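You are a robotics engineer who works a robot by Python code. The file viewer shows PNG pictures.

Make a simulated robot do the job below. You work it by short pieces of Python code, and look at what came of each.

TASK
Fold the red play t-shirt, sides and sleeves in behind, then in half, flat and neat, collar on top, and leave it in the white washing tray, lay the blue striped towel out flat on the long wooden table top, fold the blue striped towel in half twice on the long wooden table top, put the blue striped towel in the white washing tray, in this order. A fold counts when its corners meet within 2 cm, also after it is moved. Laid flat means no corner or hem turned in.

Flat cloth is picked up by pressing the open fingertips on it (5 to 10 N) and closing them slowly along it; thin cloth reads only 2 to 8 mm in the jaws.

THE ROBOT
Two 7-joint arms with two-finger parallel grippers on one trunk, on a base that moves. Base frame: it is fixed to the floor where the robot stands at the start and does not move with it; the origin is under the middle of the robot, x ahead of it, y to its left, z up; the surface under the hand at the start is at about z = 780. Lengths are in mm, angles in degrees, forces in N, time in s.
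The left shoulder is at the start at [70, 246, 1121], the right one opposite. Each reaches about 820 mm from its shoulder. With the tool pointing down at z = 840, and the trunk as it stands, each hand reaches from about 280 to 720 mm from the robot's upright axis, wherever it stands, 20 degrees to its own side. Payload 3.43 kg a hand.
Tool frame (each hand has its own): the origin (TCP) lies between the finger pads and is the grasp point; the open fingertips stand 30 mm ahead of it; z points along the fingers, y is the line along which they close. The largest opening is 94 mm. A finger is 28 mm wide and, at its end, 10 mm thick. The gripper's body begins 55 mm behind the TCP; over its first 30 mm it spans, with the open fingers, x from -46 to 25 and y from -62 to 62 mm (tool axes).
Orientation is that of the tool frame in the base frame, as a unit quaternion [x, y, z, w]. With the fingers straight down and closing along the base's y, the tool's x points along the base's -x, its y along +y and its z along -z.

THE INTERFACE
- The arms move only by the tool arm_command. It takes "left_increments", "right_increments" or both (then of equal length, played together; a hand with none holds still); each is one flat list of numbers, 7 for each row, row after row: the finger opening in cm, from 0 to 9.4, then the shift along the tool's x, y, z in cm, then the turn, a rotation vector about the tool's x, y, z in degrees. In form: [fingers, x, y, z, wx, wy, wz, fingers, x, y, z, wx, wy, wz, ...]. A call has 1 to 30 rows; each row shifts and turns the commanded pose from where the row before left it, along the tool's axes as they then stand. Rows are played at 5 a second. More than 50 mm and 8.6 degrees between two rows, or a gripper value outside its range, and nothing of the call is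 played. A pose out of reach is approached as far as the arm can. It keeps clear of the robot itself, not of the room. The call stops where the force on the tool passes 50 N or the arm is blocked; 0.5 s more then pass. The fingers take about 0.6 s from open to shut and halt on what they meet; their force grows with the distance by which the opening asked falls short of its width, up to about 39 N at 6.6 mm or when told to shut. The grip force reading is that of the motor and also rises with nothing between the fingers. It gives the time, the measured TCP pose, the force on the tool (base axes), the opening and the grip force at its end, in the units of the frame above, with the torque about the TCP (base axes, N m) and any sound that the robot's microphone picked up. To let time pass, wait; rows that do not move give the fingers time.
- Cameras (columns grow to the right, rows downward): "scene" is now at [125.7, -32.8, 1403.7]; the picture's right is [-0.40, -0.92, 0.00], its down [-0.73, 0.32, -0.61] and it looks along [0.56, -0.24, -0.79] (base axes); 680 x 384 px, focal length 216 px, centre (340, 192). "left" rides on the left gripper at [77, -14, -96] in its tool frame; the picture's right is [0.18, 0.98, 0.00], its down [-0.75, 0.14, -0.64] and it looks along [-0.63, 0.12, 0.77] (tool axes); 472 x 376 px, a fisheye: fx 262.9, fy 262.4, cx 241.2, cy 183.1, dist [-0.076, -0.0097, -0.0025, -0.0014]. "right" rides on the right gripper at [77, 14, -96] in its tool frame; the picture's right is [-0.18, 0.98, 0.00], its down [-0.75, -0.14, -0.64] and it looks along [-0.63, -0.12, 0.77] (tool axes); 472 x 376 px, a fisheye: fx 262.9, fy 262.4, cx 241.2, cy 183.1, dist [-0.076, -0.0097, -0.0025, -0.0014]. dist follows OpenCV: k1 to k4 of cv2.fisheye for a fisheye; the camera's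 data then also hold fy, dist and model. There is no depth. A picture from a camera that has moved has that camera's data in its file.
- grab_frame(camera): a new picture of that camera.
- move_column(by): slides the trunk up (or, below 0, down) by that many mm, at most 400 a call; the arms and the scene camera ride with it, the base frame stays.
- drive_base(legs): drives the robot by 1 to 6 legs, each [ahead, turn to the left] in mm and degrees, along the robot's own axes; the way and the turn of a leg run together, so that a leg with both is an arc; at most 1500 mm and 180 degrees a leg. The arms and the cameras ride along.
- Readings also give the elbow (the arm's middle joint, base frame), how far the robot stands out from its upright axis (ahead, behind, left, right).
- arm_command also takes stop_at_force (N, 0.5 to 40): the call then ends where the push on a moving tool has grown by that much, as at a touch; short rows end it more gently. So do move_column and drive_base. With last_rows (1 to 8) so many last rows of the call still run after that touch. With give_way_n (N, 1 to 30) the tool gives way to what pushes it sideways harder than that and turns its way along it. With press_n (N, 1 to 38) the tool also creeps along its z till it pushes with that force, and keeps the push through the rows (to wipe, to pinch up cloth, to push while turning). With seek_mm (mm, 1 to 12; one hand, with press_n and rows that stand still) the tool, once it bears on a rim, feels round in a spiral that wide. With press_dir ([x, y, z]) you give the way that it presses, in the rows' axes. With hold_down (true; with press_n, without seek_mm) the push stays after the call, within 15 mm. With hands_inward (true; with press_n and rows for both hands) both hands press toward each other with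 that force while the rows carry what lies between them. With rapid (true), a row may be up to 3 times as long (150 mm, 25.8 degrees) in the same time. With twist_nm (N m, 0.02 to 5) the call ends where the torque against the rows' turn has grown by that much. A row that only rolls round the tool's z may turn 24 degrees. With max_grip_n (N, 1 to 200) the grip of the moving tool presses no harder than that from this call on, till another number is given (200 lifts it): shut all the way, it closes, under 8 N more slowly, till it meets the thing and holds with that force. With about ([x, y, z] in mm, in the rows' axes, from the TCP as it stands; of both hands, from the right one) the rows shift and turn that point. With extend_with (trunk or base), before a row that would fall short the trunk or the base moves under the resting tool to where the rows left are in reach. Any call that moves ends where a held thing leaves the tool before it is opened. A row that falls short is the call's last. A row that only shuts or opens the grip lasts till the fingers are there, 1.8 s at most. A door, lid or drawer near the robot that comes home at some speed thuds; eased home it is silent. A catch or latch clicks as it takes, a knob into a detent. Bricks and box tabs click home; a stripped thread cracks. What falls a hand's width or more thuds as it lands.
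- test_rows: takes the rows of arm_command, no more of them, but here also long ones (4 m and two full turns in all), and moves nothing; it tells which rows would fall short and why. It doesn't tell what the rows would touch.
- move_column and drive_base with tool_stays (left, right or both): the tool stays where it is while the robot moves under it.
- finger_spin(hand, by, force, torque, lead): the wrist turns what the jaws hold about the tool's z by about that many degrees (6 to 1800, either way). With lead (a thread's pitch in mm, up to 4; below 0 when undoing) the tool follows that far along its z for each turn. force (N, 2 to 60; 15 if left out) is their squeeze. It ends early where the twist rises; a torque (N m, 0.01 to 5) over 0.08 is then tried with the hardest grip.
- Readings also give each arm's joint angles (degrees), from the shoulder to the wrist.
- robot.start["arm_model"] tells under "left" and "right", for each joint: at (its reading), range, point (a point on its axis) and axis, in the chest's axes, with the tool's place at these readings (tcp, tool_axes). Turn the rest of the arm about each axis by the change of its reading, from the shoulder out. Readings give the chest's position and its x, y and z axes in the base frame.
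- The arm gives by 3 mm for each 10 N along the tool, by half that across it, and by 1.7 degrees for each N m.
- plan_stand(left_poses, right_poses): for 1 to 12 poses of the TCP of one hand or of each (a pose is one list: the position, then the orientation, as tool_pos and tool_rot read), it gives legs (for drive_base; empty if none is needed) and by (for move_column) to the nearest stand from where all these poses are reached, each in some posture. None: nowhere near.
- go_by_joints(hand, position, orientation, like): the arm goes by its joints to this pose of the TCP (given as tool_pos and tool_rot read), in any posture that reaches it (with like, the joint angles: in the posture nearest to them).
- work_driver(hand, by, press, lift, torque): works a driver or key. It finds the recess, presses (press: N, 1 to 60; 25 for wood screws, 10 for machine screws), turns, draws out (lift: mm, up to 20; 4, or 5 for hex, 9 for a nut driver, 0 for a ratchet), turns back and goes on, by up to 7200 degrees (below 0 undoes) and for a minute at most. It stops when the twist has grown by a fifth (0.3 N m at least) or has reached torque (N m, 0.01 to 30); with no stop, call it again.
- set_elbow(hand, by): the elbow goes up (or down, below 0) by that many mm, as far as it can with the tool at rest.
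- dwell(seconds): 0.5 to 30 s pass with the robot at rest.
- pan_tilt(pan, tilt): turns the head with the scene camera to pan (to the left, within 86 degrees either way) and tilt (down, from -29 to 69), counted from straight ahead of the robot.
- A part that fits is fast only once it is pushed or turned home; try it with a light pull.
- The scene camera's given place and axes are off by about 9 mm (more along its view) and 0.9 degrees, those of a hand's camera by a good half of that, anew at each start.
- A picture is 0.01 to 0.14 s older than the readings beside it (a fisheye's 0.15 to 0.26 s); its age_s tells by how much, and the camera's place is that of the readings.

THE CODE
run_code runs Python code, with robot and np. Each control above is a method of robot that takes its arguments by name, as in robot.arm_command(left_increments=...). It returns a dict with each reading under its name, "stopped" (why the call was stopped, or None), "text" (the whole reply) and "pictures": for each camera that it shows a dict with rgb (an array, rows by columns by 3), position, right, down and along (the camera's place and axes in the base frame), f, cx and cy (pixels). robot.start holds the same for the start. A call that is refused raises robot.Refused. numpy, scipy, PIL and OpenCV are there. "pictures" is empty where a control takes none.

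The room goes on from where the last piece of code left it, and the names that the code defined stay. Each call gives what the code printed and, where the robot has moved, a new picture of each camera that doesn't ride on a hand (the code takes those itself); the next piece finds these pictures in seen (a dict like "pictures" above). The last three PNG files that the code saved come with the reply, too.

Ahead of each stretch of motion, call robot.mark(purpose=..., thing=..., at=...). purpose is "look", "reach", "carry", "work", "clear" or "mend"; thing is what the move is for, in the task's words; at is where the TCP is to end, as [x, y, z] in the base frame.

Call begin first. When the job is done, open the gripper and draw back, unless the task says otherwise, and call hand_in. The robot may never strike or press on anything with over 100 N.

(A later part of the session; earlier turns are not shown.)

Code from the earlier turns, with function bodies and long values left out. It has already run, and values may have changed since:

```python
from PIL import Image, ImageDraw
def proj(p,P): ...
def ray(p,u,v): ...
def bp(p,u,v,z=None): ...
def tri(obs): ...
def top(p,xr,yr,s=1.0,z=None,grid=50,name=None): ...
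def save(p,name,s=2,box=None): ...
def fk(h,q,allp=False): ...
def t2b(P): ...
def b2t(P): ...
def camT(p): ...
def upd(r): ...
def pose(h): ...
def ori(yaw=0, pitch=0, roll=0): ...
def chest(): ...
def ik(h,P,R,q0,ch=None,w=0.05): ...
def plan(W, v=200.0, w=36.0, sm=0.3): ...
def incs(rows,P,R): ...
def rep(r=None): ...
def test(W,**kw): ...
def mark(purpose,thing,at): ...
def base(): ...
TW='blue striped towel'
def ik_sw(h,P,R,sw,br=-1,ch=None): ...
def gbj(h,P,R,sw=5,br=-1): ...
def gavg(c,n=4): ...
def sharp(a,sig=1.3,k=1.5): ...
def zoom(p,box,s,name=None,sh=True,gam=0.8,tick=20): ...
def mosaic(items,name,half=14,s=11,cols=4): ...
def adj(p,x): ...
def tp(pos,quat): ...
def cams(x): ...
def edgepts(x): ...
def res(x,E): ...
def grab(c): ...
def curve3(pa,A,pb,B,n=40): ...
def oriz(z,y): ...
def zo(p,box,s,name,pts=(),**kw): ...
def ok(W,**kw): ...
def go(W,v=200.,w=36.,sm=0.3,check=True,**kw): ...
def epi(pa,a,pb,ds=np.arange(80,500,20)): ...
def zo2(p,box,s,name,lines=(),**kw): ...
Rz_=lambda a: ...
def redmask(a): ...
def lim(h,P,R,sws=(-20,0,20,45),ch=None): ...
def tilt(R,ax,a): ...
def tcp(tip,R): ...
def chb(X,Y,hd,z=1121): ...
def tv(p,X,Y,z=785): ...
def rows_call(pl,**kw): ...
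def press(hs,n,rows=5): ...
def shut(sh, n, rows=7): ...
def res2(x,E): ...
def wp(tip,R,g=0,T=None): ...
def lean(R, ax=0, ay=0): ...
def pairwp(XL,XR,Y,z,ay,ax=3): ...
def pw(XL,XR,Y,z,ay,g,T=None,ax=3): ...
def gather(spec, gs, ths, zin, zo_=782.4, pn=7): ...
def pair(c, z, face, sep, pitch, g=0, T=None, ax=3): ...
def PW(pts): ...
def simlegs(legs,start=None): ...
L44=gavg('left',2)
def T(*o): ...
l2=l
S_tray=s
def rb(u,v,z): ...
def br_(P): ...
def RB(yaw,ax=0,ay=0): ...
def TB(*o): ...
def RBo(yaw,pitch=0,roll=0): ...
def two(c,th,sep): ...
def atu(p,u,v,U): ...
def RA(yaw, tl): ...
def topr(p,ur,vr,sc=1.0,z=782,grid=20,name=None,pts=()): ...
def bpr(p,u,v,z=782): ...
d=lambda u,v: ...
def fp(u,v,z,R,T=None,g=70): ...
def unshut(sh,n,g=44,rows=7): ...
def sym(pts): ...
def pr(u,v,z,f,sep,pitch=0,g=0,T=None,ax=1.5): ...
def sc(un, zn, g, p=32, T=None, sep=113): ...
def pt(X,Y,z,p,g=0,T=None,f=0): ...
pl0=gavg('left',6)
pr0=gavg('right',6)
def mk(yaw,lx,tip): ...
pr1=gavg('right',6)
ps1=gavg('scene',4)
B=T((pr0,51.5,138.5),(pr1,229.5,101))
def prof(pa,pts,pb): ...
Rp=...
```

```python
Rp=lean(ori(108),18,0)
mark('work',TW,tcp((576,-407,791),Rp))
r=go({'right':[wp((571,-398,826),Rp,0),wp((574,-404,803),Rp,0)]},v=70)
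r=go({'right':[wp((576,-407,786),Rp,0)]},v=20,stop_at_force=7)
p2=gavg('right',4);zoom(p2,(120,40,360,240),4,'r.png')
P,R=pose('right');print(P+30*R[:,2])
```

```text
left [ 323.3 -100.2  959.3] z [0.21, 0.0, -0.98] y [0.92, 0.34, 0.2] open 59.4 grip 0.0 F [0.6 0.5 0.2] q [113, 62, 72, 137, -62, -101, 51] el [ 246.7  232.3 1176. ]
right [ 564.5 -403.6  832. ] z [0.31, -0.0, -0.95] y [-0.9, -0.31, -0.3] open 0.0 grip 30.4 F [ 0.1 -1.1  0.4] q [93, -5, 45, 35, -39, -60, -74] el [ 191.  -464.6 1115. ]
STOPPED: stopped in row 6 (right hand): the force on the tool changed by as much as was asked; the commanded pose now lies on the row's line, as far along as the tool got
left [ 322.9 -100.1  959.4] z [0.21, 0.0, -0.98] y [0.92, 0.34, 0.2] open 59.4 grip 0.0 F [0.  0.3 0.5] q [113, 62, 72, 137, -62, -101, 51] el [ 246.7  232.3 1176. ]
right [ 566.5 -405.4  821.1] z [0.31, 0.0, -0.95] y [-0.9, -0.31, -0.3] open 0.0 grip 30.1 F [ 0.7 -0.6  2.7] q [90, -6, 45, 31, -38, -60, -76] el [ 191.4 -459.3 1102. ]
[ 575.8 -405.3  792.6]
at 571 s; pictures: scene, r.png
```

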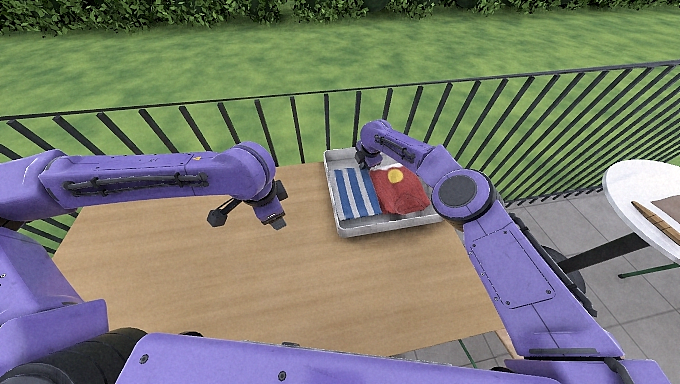

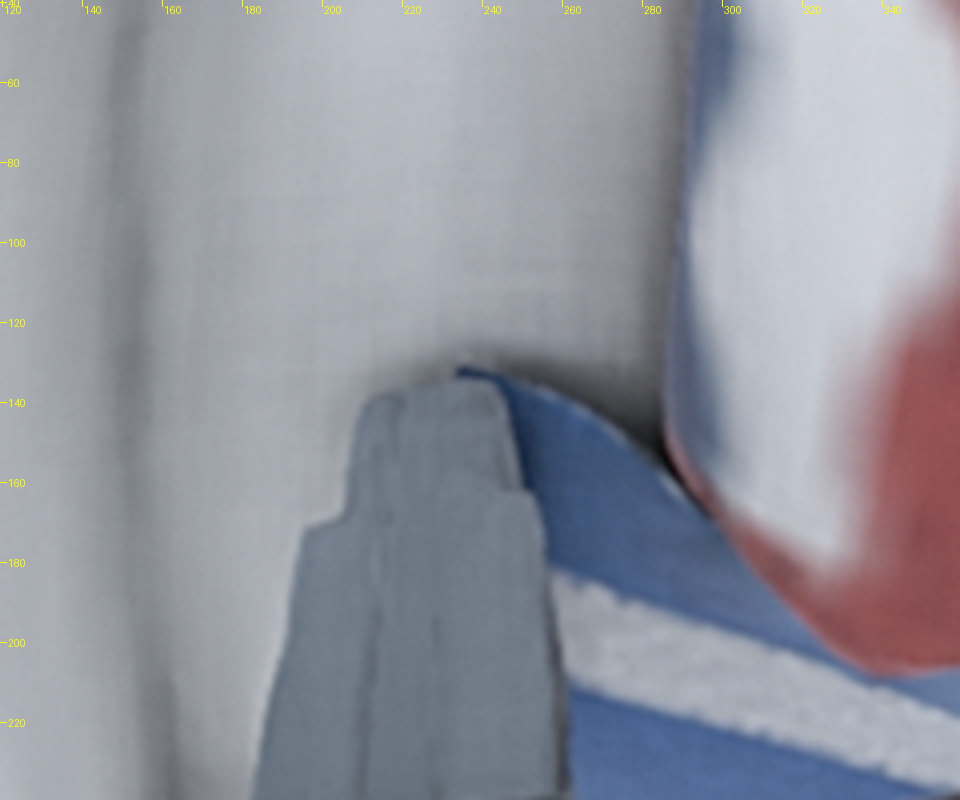

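```python
r=press(['right'],9,6)
mark('clear',TW,tcp((565,-400,850),lean(ori(125),14,0)))
P,R=pose('right');tp=P+30*R[:,2]
r=go({'right':[wp(tp+[0,0,15],Rp,0,0.8),wp((565,-395,850),lean(ori(125),15,0),0)]},v=70)
pr2=gavg('right',6);ps2=gavg('scene',5)
zoom(pr2,(130,60,330,240),5,'r.png');zoom(ps2,(310,130,470,250),6,'s.png',tick=10)
```

```text
left [322.3 -99.9 959.6] z [0.21, 0.0, -0.98] y [0.92, 0.34, 0.2] open 59.4 grip 0.0 F [0.6 0.7 0.2] q [113, 62, 72, 137, -62, -101, 51] el [ 246.7  232.3 1176. ]
right [ 567.  -405.4  820.4] z [0.32, 0.0, -0.95] y [-0.9, -0.31, -0.3] open 0.0 grip 30.0 F [-1.1 -0.4  8.8] q [90, -7, 45, 30, -38, -60, -76] el [ 190.8 -457.3 1099. ]
left [ 323.4 -100.1  959.4] z [0.21, 0.0, -0.98] y [0.92, 0.34, 0.2] open 59.4 grip 0.1 F [0.4 0.6 0.5] q [113, 62, 72, 137, -62, -101, 51] el [ 246.7  232.3 1176. ]
right [ 557.6 -394.8  874.2] z [0.25, -0.0, -0.97] y [-0.79, -0.57, -0.21] open 0.0 grip 29.9 F [ 0.7 -1.1 -0.4] q [97, -5, 48, 36, -35, -70, -88] el [ 191.  -464.6 1137. ]
at 575 s; pictures: scene, r.png, s.png
```

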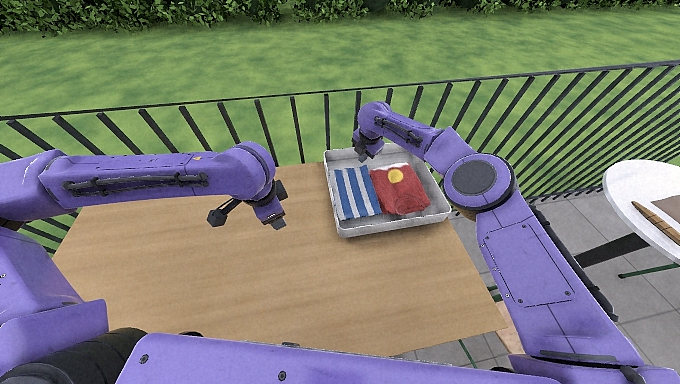

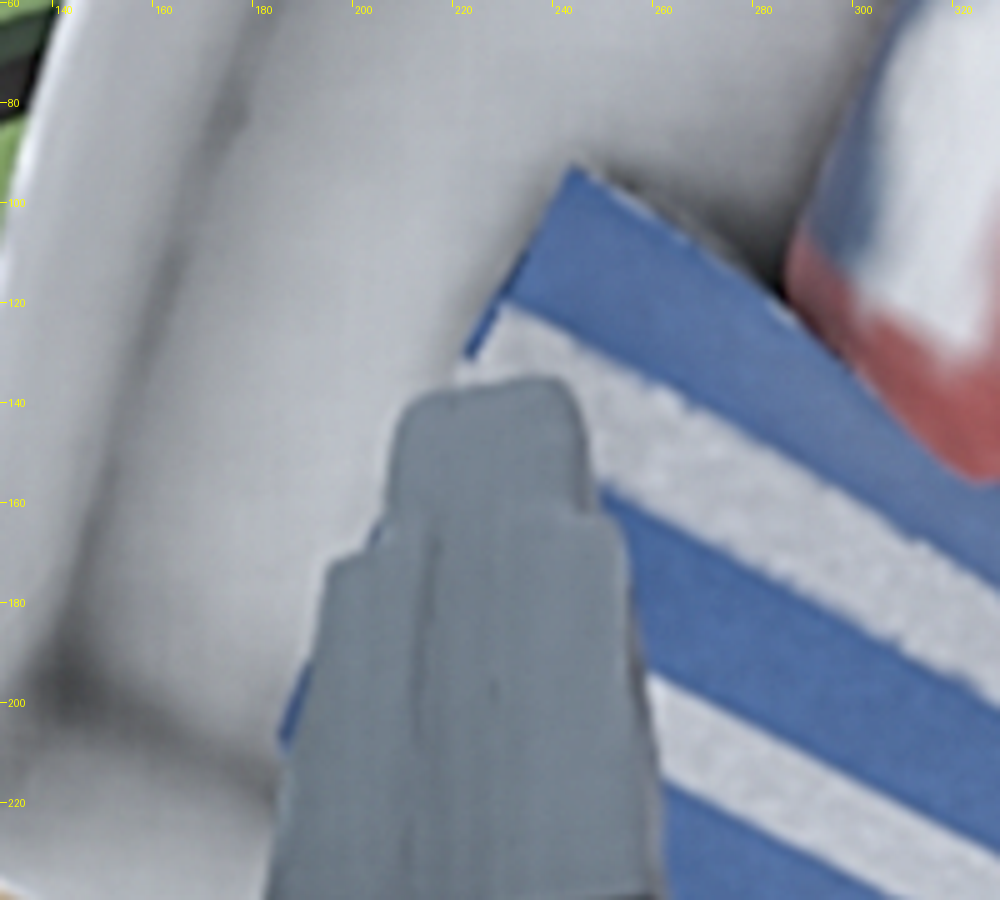

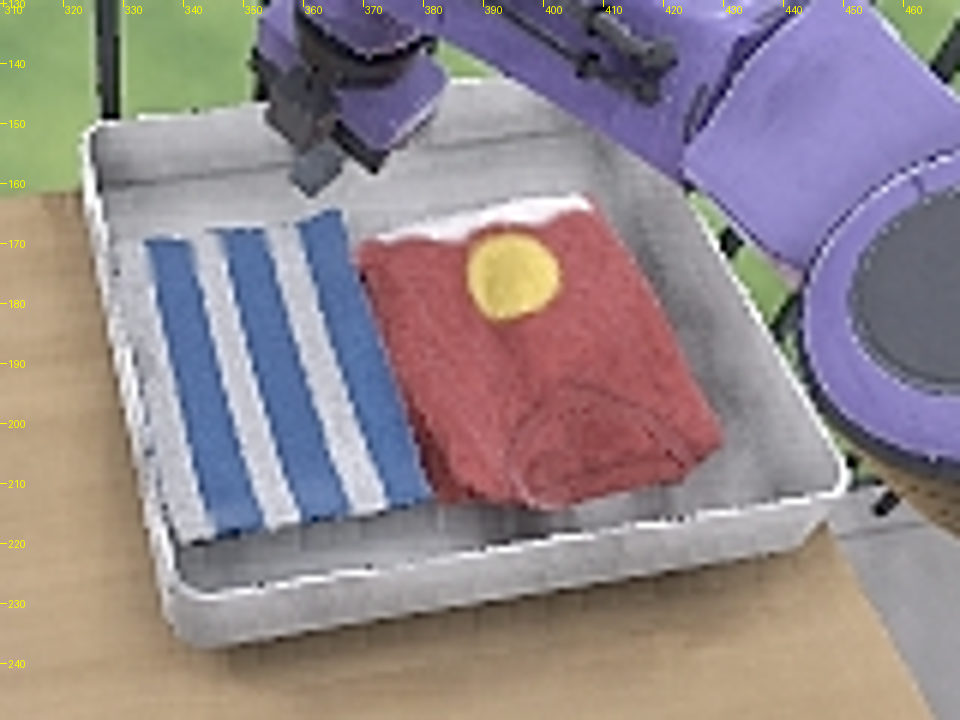

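```python
T((pr2,244,92.5),(ps2,366.5,164.5))
print(bp(pr2,244,92.5,795),bp(pr2,231,120,790),bp(pr2,223,131.5,786))
Rw=lean(ori(20),10,0)
W={'right':[wp((480,-420,885),lean(ori(80),14,0),30),wp((340,-490,880),Rw,60)]}
test(W)
print(tcp((340,-490,880),Rw)+Rw@np.array([77,14,-96]))
```

```text
[ 577.7 -419.2  801.1] [0.8 0.8]
[ 578.7 -416.6  795. ] [ 578.4 -390.3  790. ] [ 580.3 -376.2  786. ]
every row is in reach
[ 242.1 -503.2  990.7]
at 575 s; pictures: scene
```

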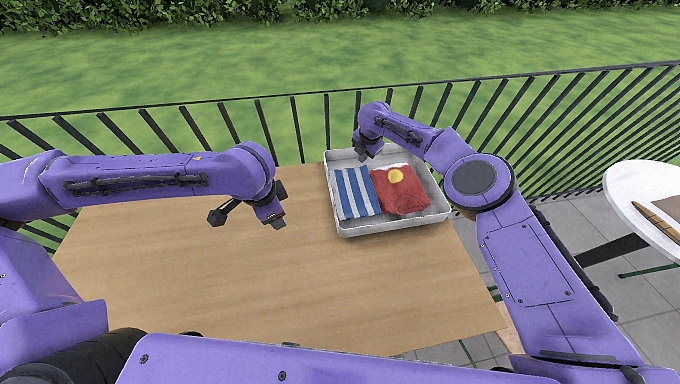

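```python
mark('clear',TW,tcp((340,-490,880),Rw))
r=go({'right':[wp((480,-440,872),lean(ori(75),14,0),35),wp((400,-480,875),lean(ori(35),10,0),70)]},v=150)
pr3=gavg('right',6)
zoom(pr3,(0,0,472,376),2,'r.png')
print(proj(pr3,np.array([[578,-418,798.]])))
```

```text
left [ 323.4 -100.1  959.3] z [0.21, 0.0, -0.98] y [0.92, 0.34, 0.2] open 59.4 grip 0.3 F [ 0.7  0.4 -0.1] q [113, 62, 72, 137, -62, -101, 51] el [ 246.7  232.3 1176. ]
right [ 395.1 -479.8  904.4] z [0.17, -0.0, -0.99] y [-0.56, 0.82, -0.1] open 71.1 grip 0.0 F [ 0.9 -0.2  0.2] q [134, 11, 22, 96, -25, -44, -4] el [ 105.6 -536.  1301. ]
[[227.  221.4]]
at 579 s; pictures: scene, r.png
```

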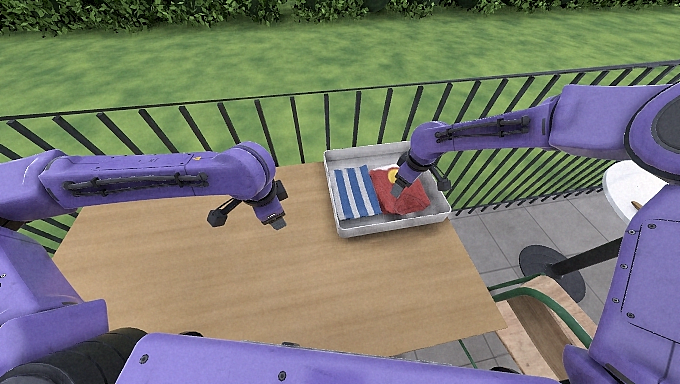

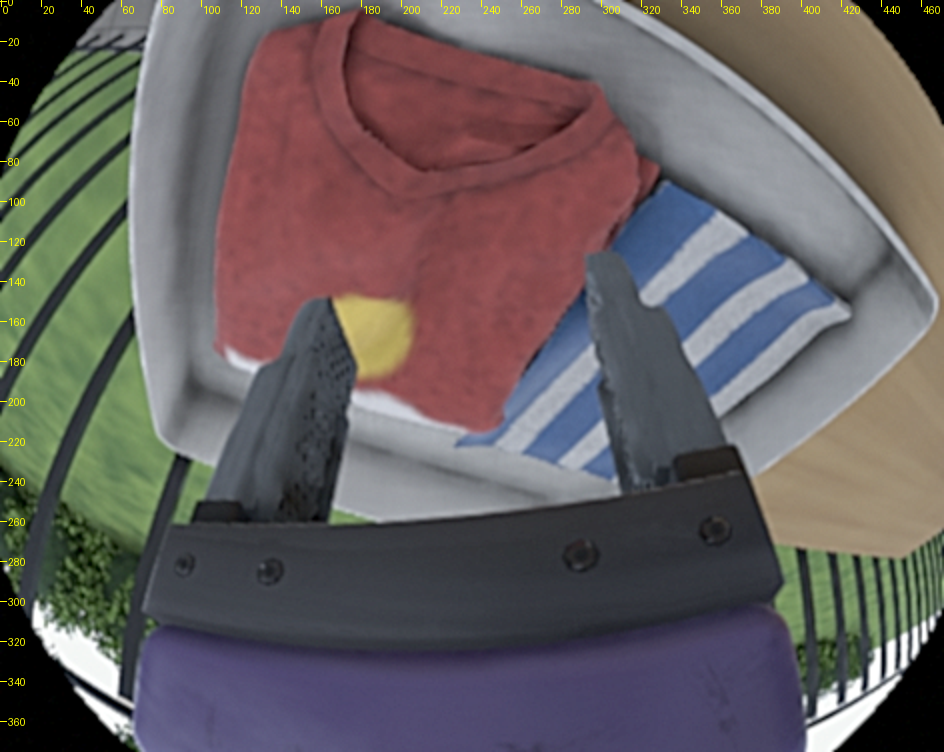

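```python
zoom(pr3,(210,195,270,240),14,'r.png',tick=5)
zoom(pr3,(280,30,360,130),9,'r2.png',tick=10)
top(pr3,(300,620),(-630,-250),2.6,z=795,name='r3.png')
T((pr2,244,92.5),(pr3,226.5,222))
```

```text
[ 578.4 -418.2  798.9] [0.3 0.3]
at 579 s; pictures: r.png, r2.png, r3.png
```

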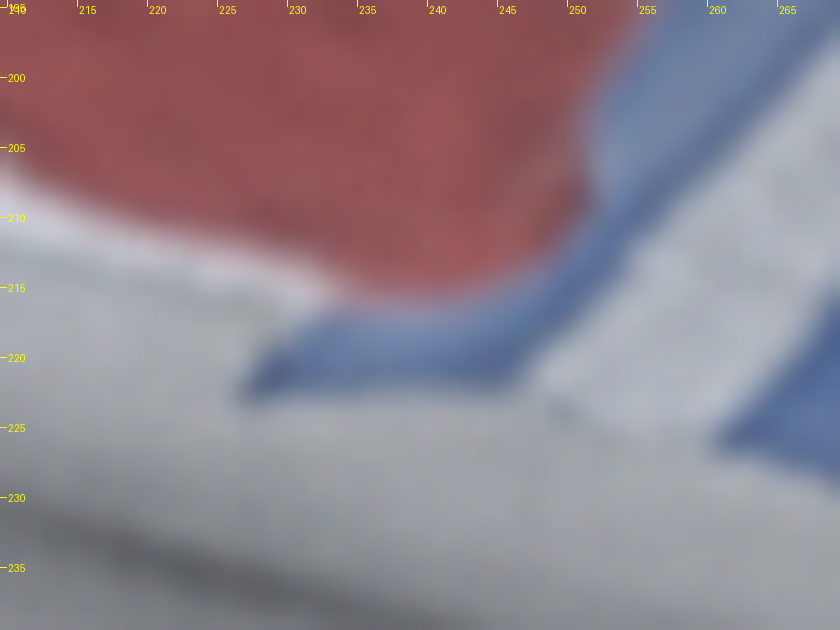

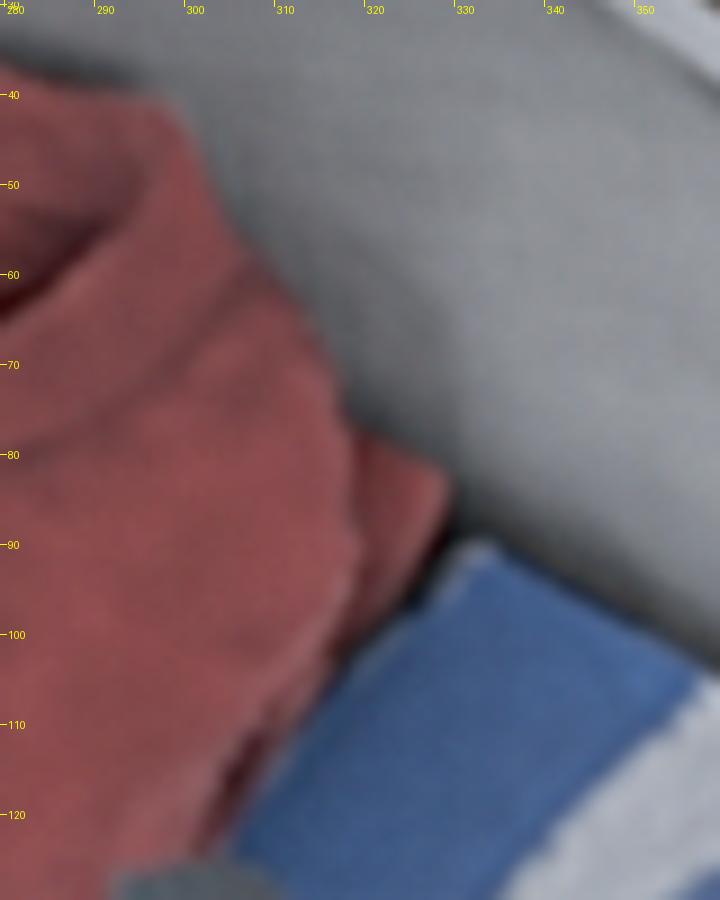

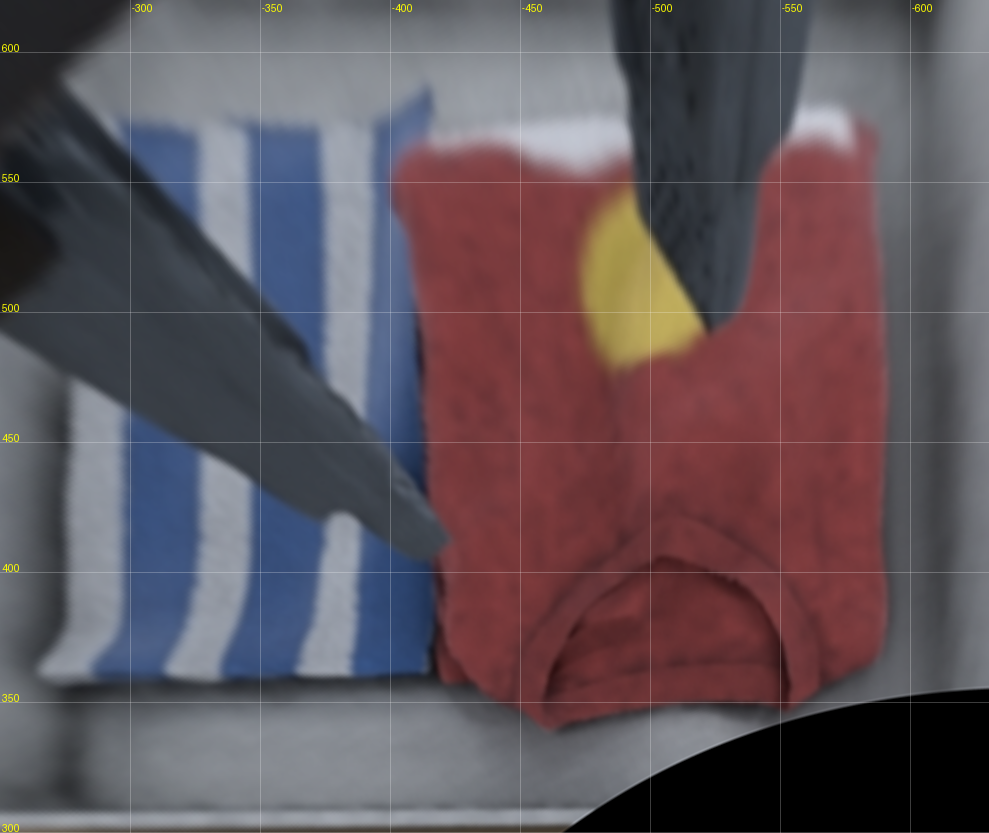

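```python
zoom(pr0,(205,20,275,110),10,'r.png',tick=10,gam=0.6)
zoom(pr3,(105,0,195,70),10,'r2.png',tick=10,gam=0.6)
T((pr0,242,88.5),(pr3,330,83))
T((pr0,238,96),(pr3,334,90))
T((pr0,259,27),(pr3,298,41))
```

```text
[ 364.9 -406.8  768. ] [0.2 0.2]
[ 365.6 -405.5  780.4] [0.1 0.1]
[ 336.9 -464.3  807.3] [0. 0.]
at 579 s; pictures: r.png, r2.png
```

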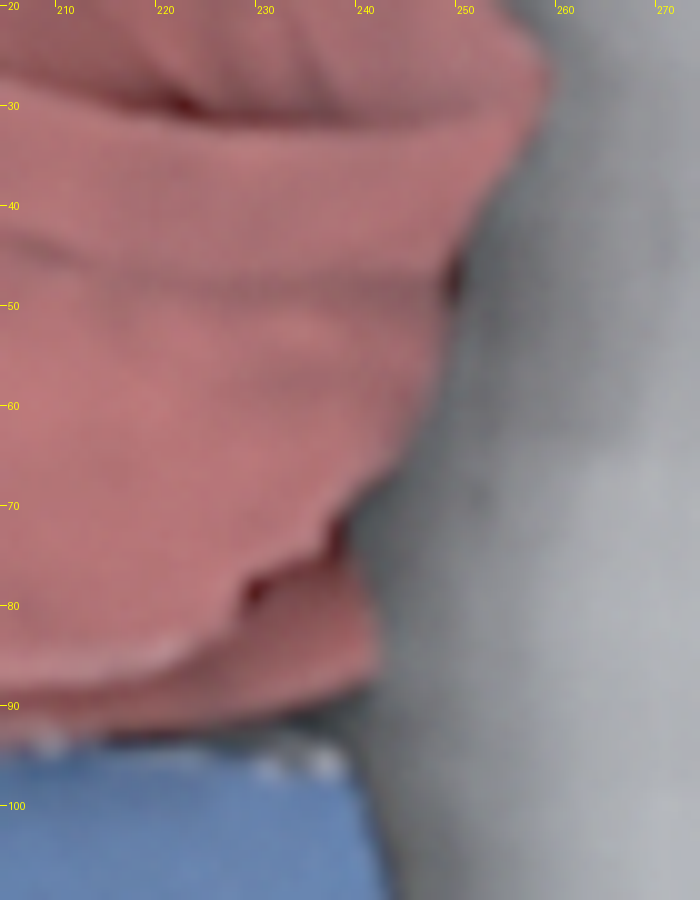

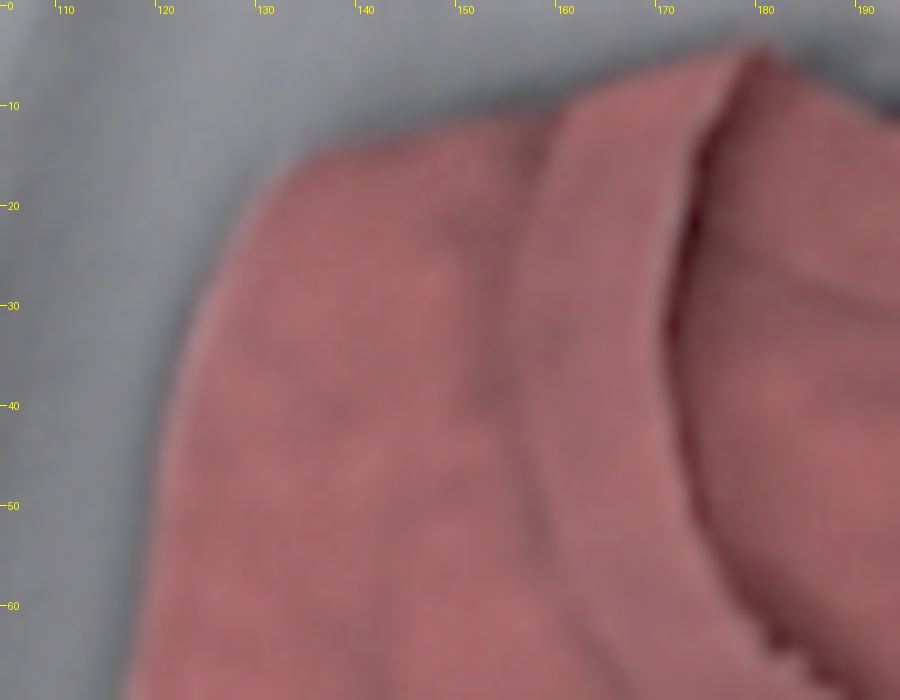

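```python
Rw=lean(ori(5),8,0)
print(tcp((300,-455,880),Rw)+Rw@np.array([77,14,-96]),pr3['position'])
mark('clear',TW,tcp((300,-455,880),Rw))
r=go({'right':[wp((300,-455,880),Rw,85)]},v=150)
pr4=gavg('right',6)
zoom(pr4,(0,0,472,376),2,'r.png')
```

```text
[ 205.3 -447.8  993.9] [ 302.8 -510.7  985.3]
left [ 323.4 -100.2  959.3] z [0.21, 0.0, -0.98] y [0.92, 0.34, 0.2] open 59.4 grip 0.0 F [0.4 0.3 0.2] q [113, 62, 72, 137, -62, -101, 51] el [ 246.7  232.3 1176. ]
right [ 296.1 -455.3  909.5] z [0.14, 0.0, -0.99] y [-0.09, 1.0, -0.01] open 84.3 grip 0.1 F [ 0.8 -0.9  0.4] q [150, 4, 16, 119, -16, -31, 19] el [  59.4 -493.  1358. ]
at 580 s; pictures: scene, r.png
```

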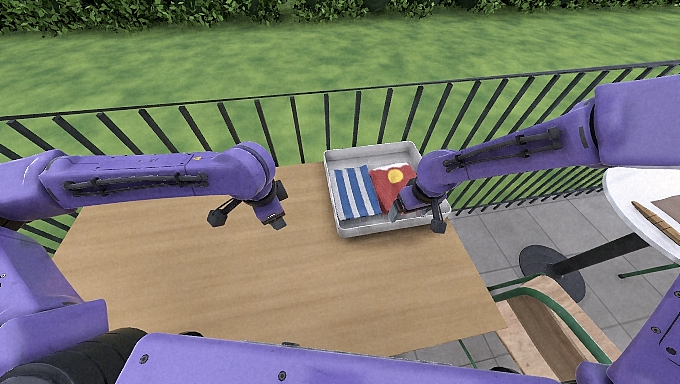

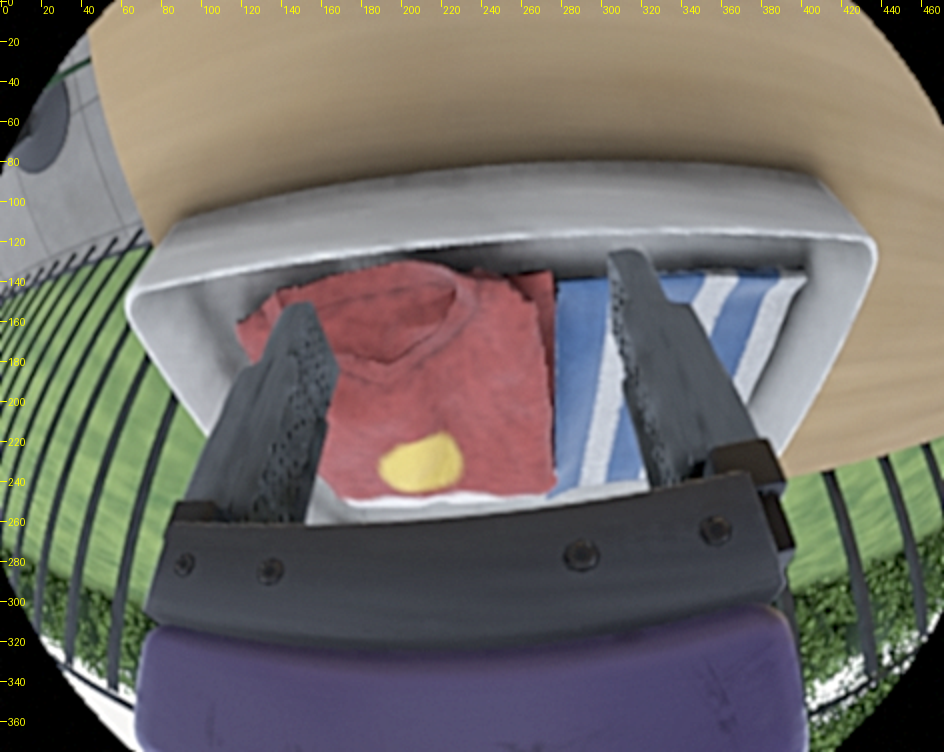

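```python
pr4=gavg('right',12)
zoom(pr4,(220,120,300,180),13,'r.png',tick=5,gam=0.6)
zoom(pr4,(105,125,185,185),13,'r2.png',tick=5,gam=0.6)
zoom(pr3,(295,50,345,115),14,'r3.png',tick=5,gam=0.6)
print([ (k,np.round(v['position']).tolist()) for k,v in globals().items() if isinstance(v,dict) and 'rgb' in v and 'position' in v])
```

```text
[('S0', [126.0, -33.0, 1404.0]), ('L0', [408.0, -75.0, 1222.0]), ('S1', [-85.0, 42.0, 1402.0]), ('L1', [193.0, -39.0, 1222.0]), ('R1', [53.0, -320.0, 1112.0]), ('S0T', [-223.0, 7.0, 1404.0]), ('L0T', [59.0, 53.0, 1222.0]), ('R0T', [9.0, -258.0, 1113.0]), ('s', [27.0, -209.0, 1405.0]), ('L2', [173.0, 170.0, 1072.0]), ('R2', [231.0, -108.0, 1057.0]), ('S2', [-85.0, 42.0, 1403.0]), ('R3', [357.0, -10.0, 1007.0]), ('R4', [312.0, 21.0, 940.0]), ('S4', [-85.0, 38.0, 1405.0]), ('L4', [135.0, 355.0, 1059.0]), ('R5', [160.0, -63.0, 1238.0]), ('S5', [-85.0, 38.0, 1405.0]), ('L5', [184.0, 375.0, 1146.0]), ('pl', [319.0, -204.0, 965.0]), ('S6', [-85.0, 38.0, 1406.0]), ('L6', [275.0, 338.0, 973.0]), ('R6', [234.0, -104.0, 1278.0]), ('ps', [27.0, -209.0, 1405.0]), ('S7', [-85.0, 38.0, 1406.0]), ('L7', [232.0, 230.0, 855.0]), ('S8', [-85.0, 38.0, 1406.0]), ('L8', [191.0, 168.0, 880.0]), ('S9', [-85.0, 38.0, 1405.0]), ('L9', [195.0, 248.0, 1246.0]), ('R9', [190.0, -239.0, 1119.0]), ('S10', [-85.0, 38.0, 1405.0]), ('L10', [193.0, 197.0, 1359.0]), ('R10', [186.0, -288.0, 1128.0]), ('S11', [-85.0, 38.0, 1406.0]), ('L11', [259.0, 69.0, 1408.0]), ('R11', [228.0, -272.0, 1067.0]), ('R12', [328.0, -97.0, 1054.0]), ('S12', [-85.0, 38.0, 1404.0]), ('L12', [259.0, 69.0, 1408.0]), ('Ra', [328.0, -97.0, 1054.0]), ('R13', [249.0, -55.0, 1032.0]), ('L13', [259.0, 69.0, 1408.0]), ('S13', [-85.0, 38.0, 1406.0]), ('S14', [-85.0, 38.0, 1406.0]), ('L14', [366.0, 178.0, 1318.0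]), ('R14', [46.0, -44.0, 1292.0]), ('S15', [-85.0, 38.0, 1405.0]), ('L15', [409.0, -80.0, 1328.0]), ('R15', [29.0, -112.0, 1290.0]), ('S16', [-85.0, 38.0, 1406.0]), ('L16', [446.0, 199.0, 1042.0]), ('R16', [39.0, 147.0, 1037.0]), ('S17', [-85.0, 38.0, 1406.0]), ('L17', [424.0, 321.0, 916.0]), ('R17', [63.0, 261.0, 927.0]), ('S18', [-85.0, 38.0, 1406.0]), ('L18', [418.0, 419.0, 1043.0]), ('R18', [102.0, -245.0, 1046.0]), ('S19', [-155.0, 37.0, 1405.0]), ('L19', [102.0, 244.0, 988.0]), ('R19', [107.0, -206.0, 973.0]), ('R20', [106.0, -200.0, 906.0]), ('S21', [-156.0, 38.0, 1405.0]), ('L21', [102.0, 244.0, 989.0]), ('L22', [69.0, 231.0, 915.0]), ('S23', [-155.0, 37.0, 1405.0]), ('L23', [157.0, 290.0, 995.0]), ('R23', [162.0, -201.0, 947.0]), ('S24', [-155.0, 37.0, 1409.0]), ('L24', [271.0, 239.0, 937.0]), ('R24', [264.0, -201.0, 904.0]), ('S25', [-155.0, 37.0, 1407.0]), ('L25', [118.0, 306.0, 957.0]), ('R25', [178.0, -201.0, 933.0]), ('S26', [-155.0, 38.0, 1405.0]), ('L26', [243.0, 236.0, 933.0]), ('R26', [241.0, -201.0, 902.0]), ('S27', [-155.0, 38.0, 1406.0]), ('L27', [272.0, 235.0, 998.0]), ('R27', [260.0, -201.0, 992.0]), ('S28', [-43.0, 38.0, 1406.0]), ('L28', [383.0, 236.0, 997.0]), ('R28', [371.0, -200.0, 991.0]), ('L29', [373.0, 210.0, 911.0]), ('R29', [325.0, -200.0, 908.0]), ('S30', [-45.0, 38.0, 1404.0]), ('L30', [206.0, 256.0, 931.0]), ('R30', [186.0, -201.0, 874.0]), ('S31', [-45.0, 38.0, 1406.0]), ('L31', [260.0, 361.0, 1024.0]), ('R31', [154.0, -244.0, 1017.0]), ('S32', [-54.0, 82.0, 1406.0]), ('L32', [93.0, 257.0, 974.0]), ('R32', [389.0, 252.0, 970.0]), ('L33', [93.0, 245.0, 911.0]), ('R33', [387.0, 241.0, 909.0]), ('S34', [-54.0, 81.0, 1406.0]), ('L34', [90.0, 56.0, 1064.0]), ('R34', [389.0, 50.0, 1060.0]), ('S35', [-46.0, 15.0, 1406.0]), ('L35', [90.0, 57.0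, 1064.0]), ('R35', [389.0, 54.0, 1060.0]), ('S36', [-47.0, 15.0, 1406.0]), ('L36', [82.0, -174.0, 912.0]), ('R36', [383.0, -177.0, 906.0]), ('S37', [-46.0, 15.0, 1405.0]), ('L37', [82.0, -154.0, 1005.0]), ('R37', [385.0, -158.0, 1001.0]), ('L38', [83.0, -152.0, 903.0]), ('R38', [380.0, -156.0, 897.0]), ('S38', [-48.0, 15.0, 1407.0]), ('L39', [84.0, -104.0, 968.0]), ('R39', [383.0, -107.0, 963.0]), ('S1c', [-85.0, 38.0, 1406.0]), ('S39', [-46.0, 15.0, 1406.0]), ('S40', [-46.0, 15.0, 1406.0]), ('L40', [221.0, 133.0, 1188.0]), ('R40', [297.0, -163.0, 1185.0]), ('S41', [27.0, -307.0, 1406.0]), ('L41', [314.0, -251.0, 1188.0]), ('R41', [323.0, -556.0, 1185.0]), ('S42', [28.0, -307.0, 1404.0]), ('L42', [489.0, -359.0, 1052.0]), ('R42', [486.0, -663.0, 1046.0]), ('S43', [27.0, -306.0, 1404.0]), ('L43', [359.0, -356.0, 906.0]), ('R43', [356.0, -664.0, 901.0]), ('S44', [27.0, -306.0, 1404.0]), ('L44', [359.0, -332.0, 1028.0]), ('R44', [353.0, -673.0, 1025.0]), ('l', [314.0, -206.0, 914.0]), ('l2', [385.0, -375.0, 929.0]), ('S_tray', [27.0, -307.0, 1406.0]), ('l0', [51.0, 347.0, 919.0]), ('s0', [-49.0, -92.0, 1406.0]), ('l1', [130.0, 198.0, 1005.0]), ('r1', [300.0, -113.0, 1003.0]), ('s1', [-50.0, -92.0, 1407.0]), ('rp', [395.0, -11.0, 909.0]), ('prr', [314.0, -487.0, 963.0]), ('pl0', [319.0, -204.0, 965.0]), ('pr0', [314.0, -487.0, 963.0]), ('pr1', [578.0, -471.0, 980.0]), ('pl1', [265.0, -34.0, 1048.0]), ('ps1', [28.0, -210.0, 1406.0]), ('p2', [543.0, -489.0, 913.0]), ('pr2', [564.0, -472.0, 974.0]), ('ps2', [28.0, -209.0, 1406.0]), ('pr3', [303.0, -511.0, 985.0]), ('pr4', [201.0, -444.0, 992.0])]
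at 580 s; pictures: r.png, r2.png, r3.png
```

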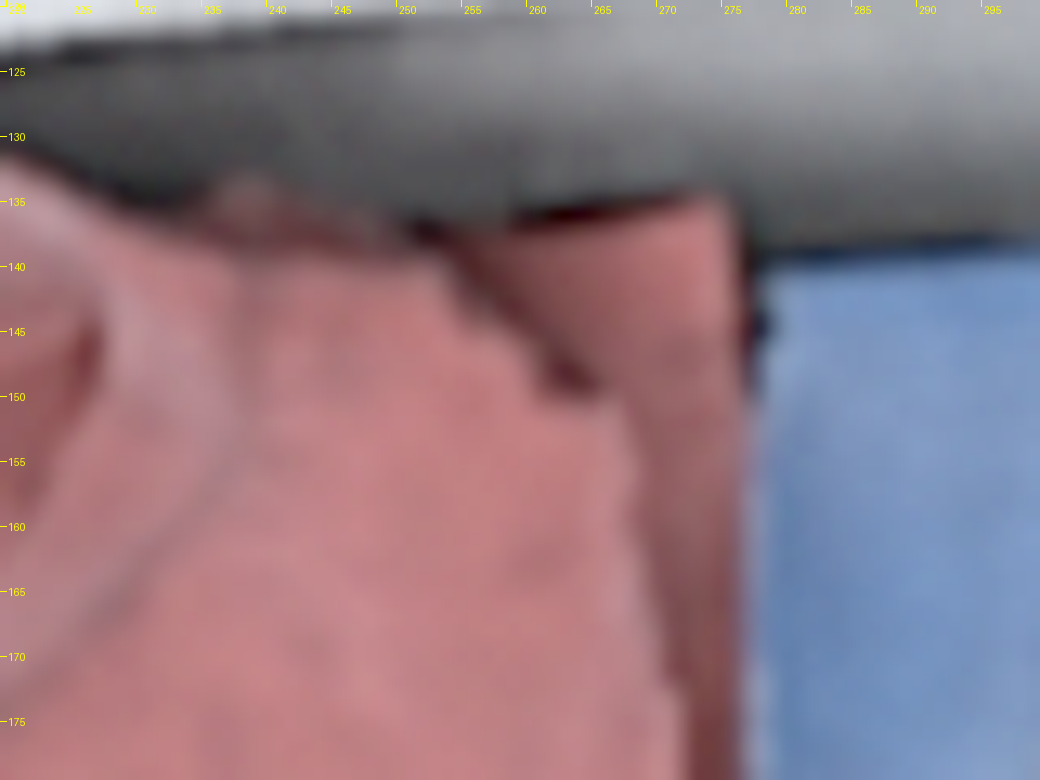

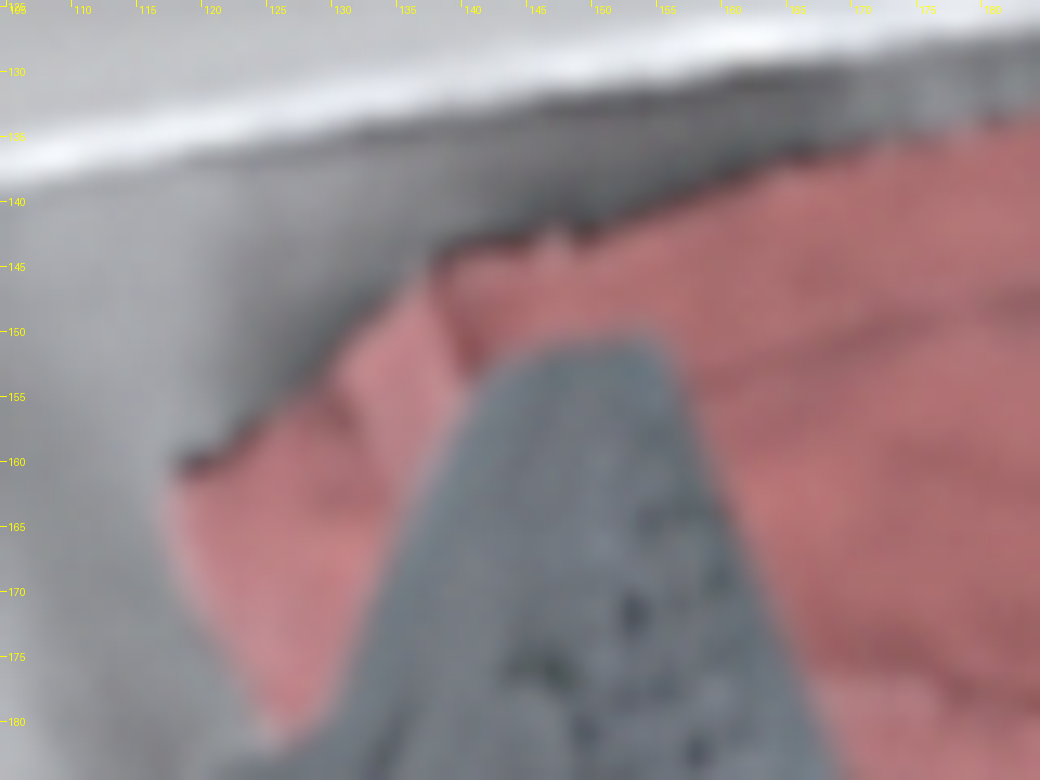

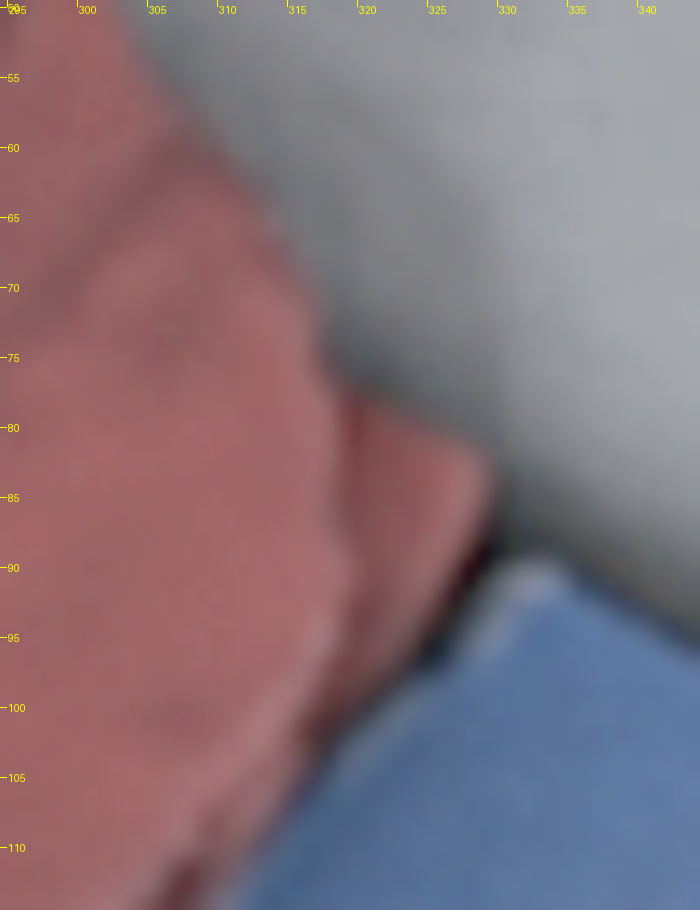

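```python
H=T((pr3,329.5,83),(pr4,275.5,135),(pr0,242,87))
Sx=T((pr3,319.5,90),(pr4,266,150.5),(pr0,228,81))
Sy=T((pr3,317.5,73),(pr4,254,140),(pr0,244,66))
print(np.linalg.norm(H-Sx),H-Sx,np.linalg.norm(H-Sy))
T((pr3,134,15),(pr4,117.5,161.5))
T((pr3,180,4),(pr4,137.5,145.5))
T((pr3,334,90),(pr4,279,140))
T((pr3,425,156),(pr4,402,138))
for n in ('L44','R44','l2'):
    p=globals()[n]; uv=proj(p,np.array([H]))[0]; print(n,uv)
p=L44;uv=proj(p,np.array([H]))[0].astype(int); zoom(p,(uv[0]-45,uv[1]-35,uv[0]+45,uv[1]+35),10,'r.png',tick=5,gam=0.6)
p=l2;uv=proj(p,np.array([H]))[0].astype(int); zoom(p,(uv[0]-60,uv[1]-45,uv[0]+60,uv[1]+45),8,'r2.png',tick=10,gam=0.6)
```

```text
[ 358.8 -417.5  789.1] [0.5 1.1 0.8]
[ 363.4 -429.   805.8] [0.8 0.7 0.4]
[ 351.1 -438.8  805.1] [1.6 1.8 0.7]
20.774417070998673 [ -4.6  11.5 -16.7] 27.691659476609185
[ 363.3 -585.5  799.6] [0.9 0.9]
[ 344.6 -552.2  801.7] [1.2 1.2]
[ 359.7 -415.   796.5] [1.3 1.3]
[ 357.2 -275.7  801.5] [0.4 0.4]
L44 [209.7  72.6]
R44 [278.5 201.1]
l2 [177.2  71.1]
at 580 s; pictures: r.png, r2.png
```

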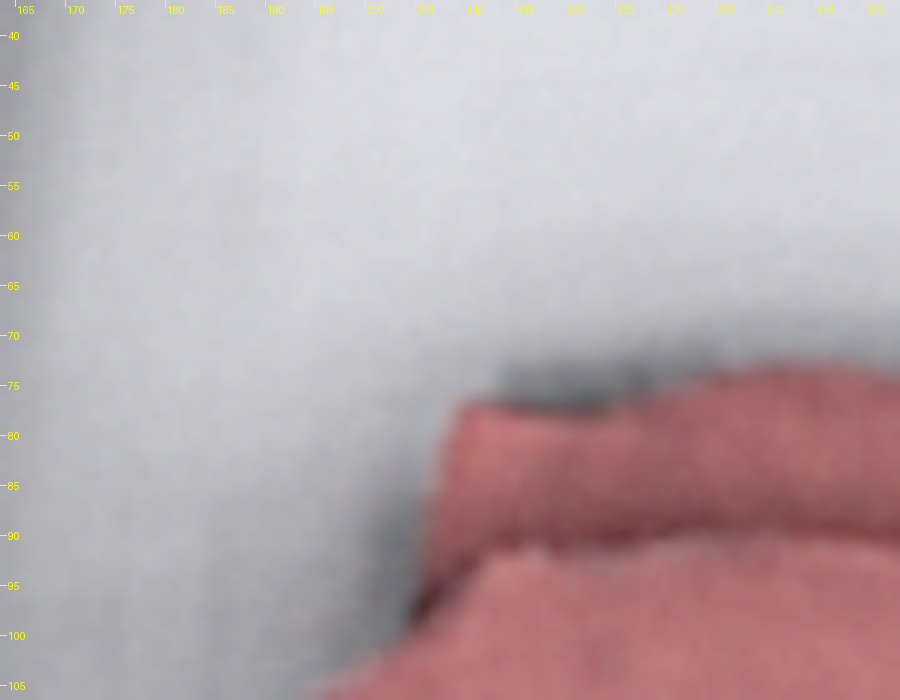

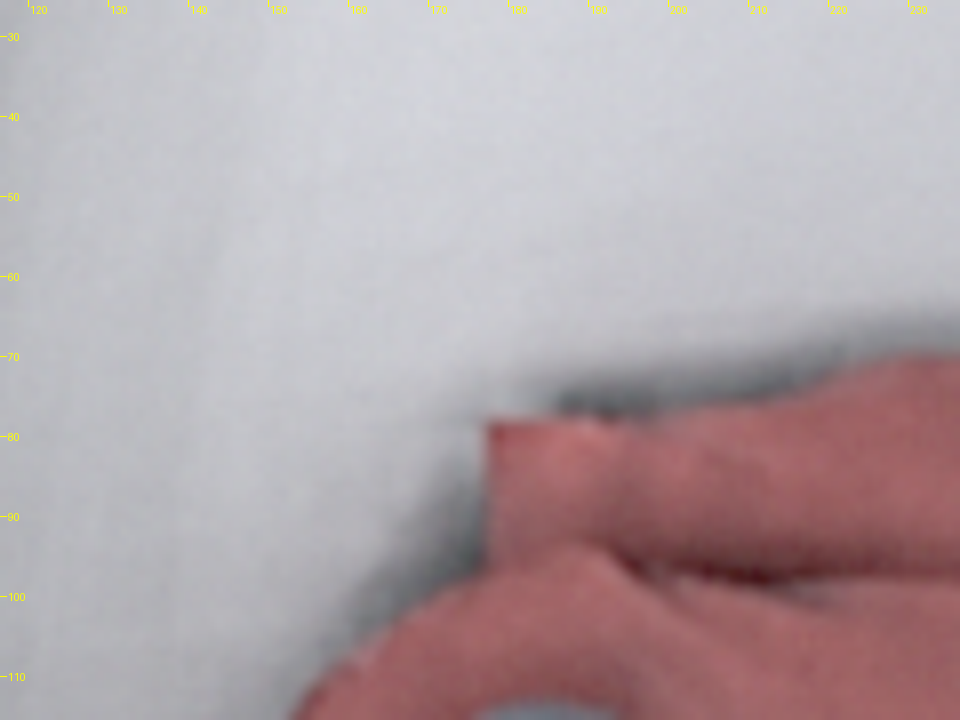

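```python
print('before: hem',bp(l2,177,78.5,789),'shoulder',bp(l2,191,94,805.8), bp(L44,208.5,77,789),bp(L44,212,91.5,805.8))
print('mixed');T((l2,177,78.5),(pr4,275.5,135),(pr3,329.5,83));T((l2,191,94),(pr4,266,150.5),(pr3,319.5,90))
a=top(l2,(320,480),(-500,-380),5,z=803,grid=20);b=top(pr3,(320,480),(-500,-380),5,z=803,grid=20);c=top(pr0,(320,480),(-500,-380),5,z=803,grid=20)
im=Image.new('RGB',(a.width*3,a.height));[im.paste(x,(i*a.width,0)) for i,x in enumerate((a,b,c))];im.save('r.png')
a=top(S_tray,(290,660),(-630,-240),2,z=795);b=top(ps2,(290,660),(-630,-240),2,z=795)
im=Image.new('RGB',(a.width*2,a.height));[im.paste(x,(i*a.width,0)) for i,x in enumerate((a,b))];im.save('s.png')
```

```text
before: hem [ 359.2 -422.1  789. ] shoulder [ 370.5 -424.   805.8] [ 358.4 -422.3  789. ] [ 363.8 -430.2  805.8]
mixed
[ 358.5 -419.4  791. ] [2.2 1.8 1.1]
[ 368.2 -427.1  799. ] [1.5 1.9 2.4]
at 580 s; pictures: r.png, s.png
```

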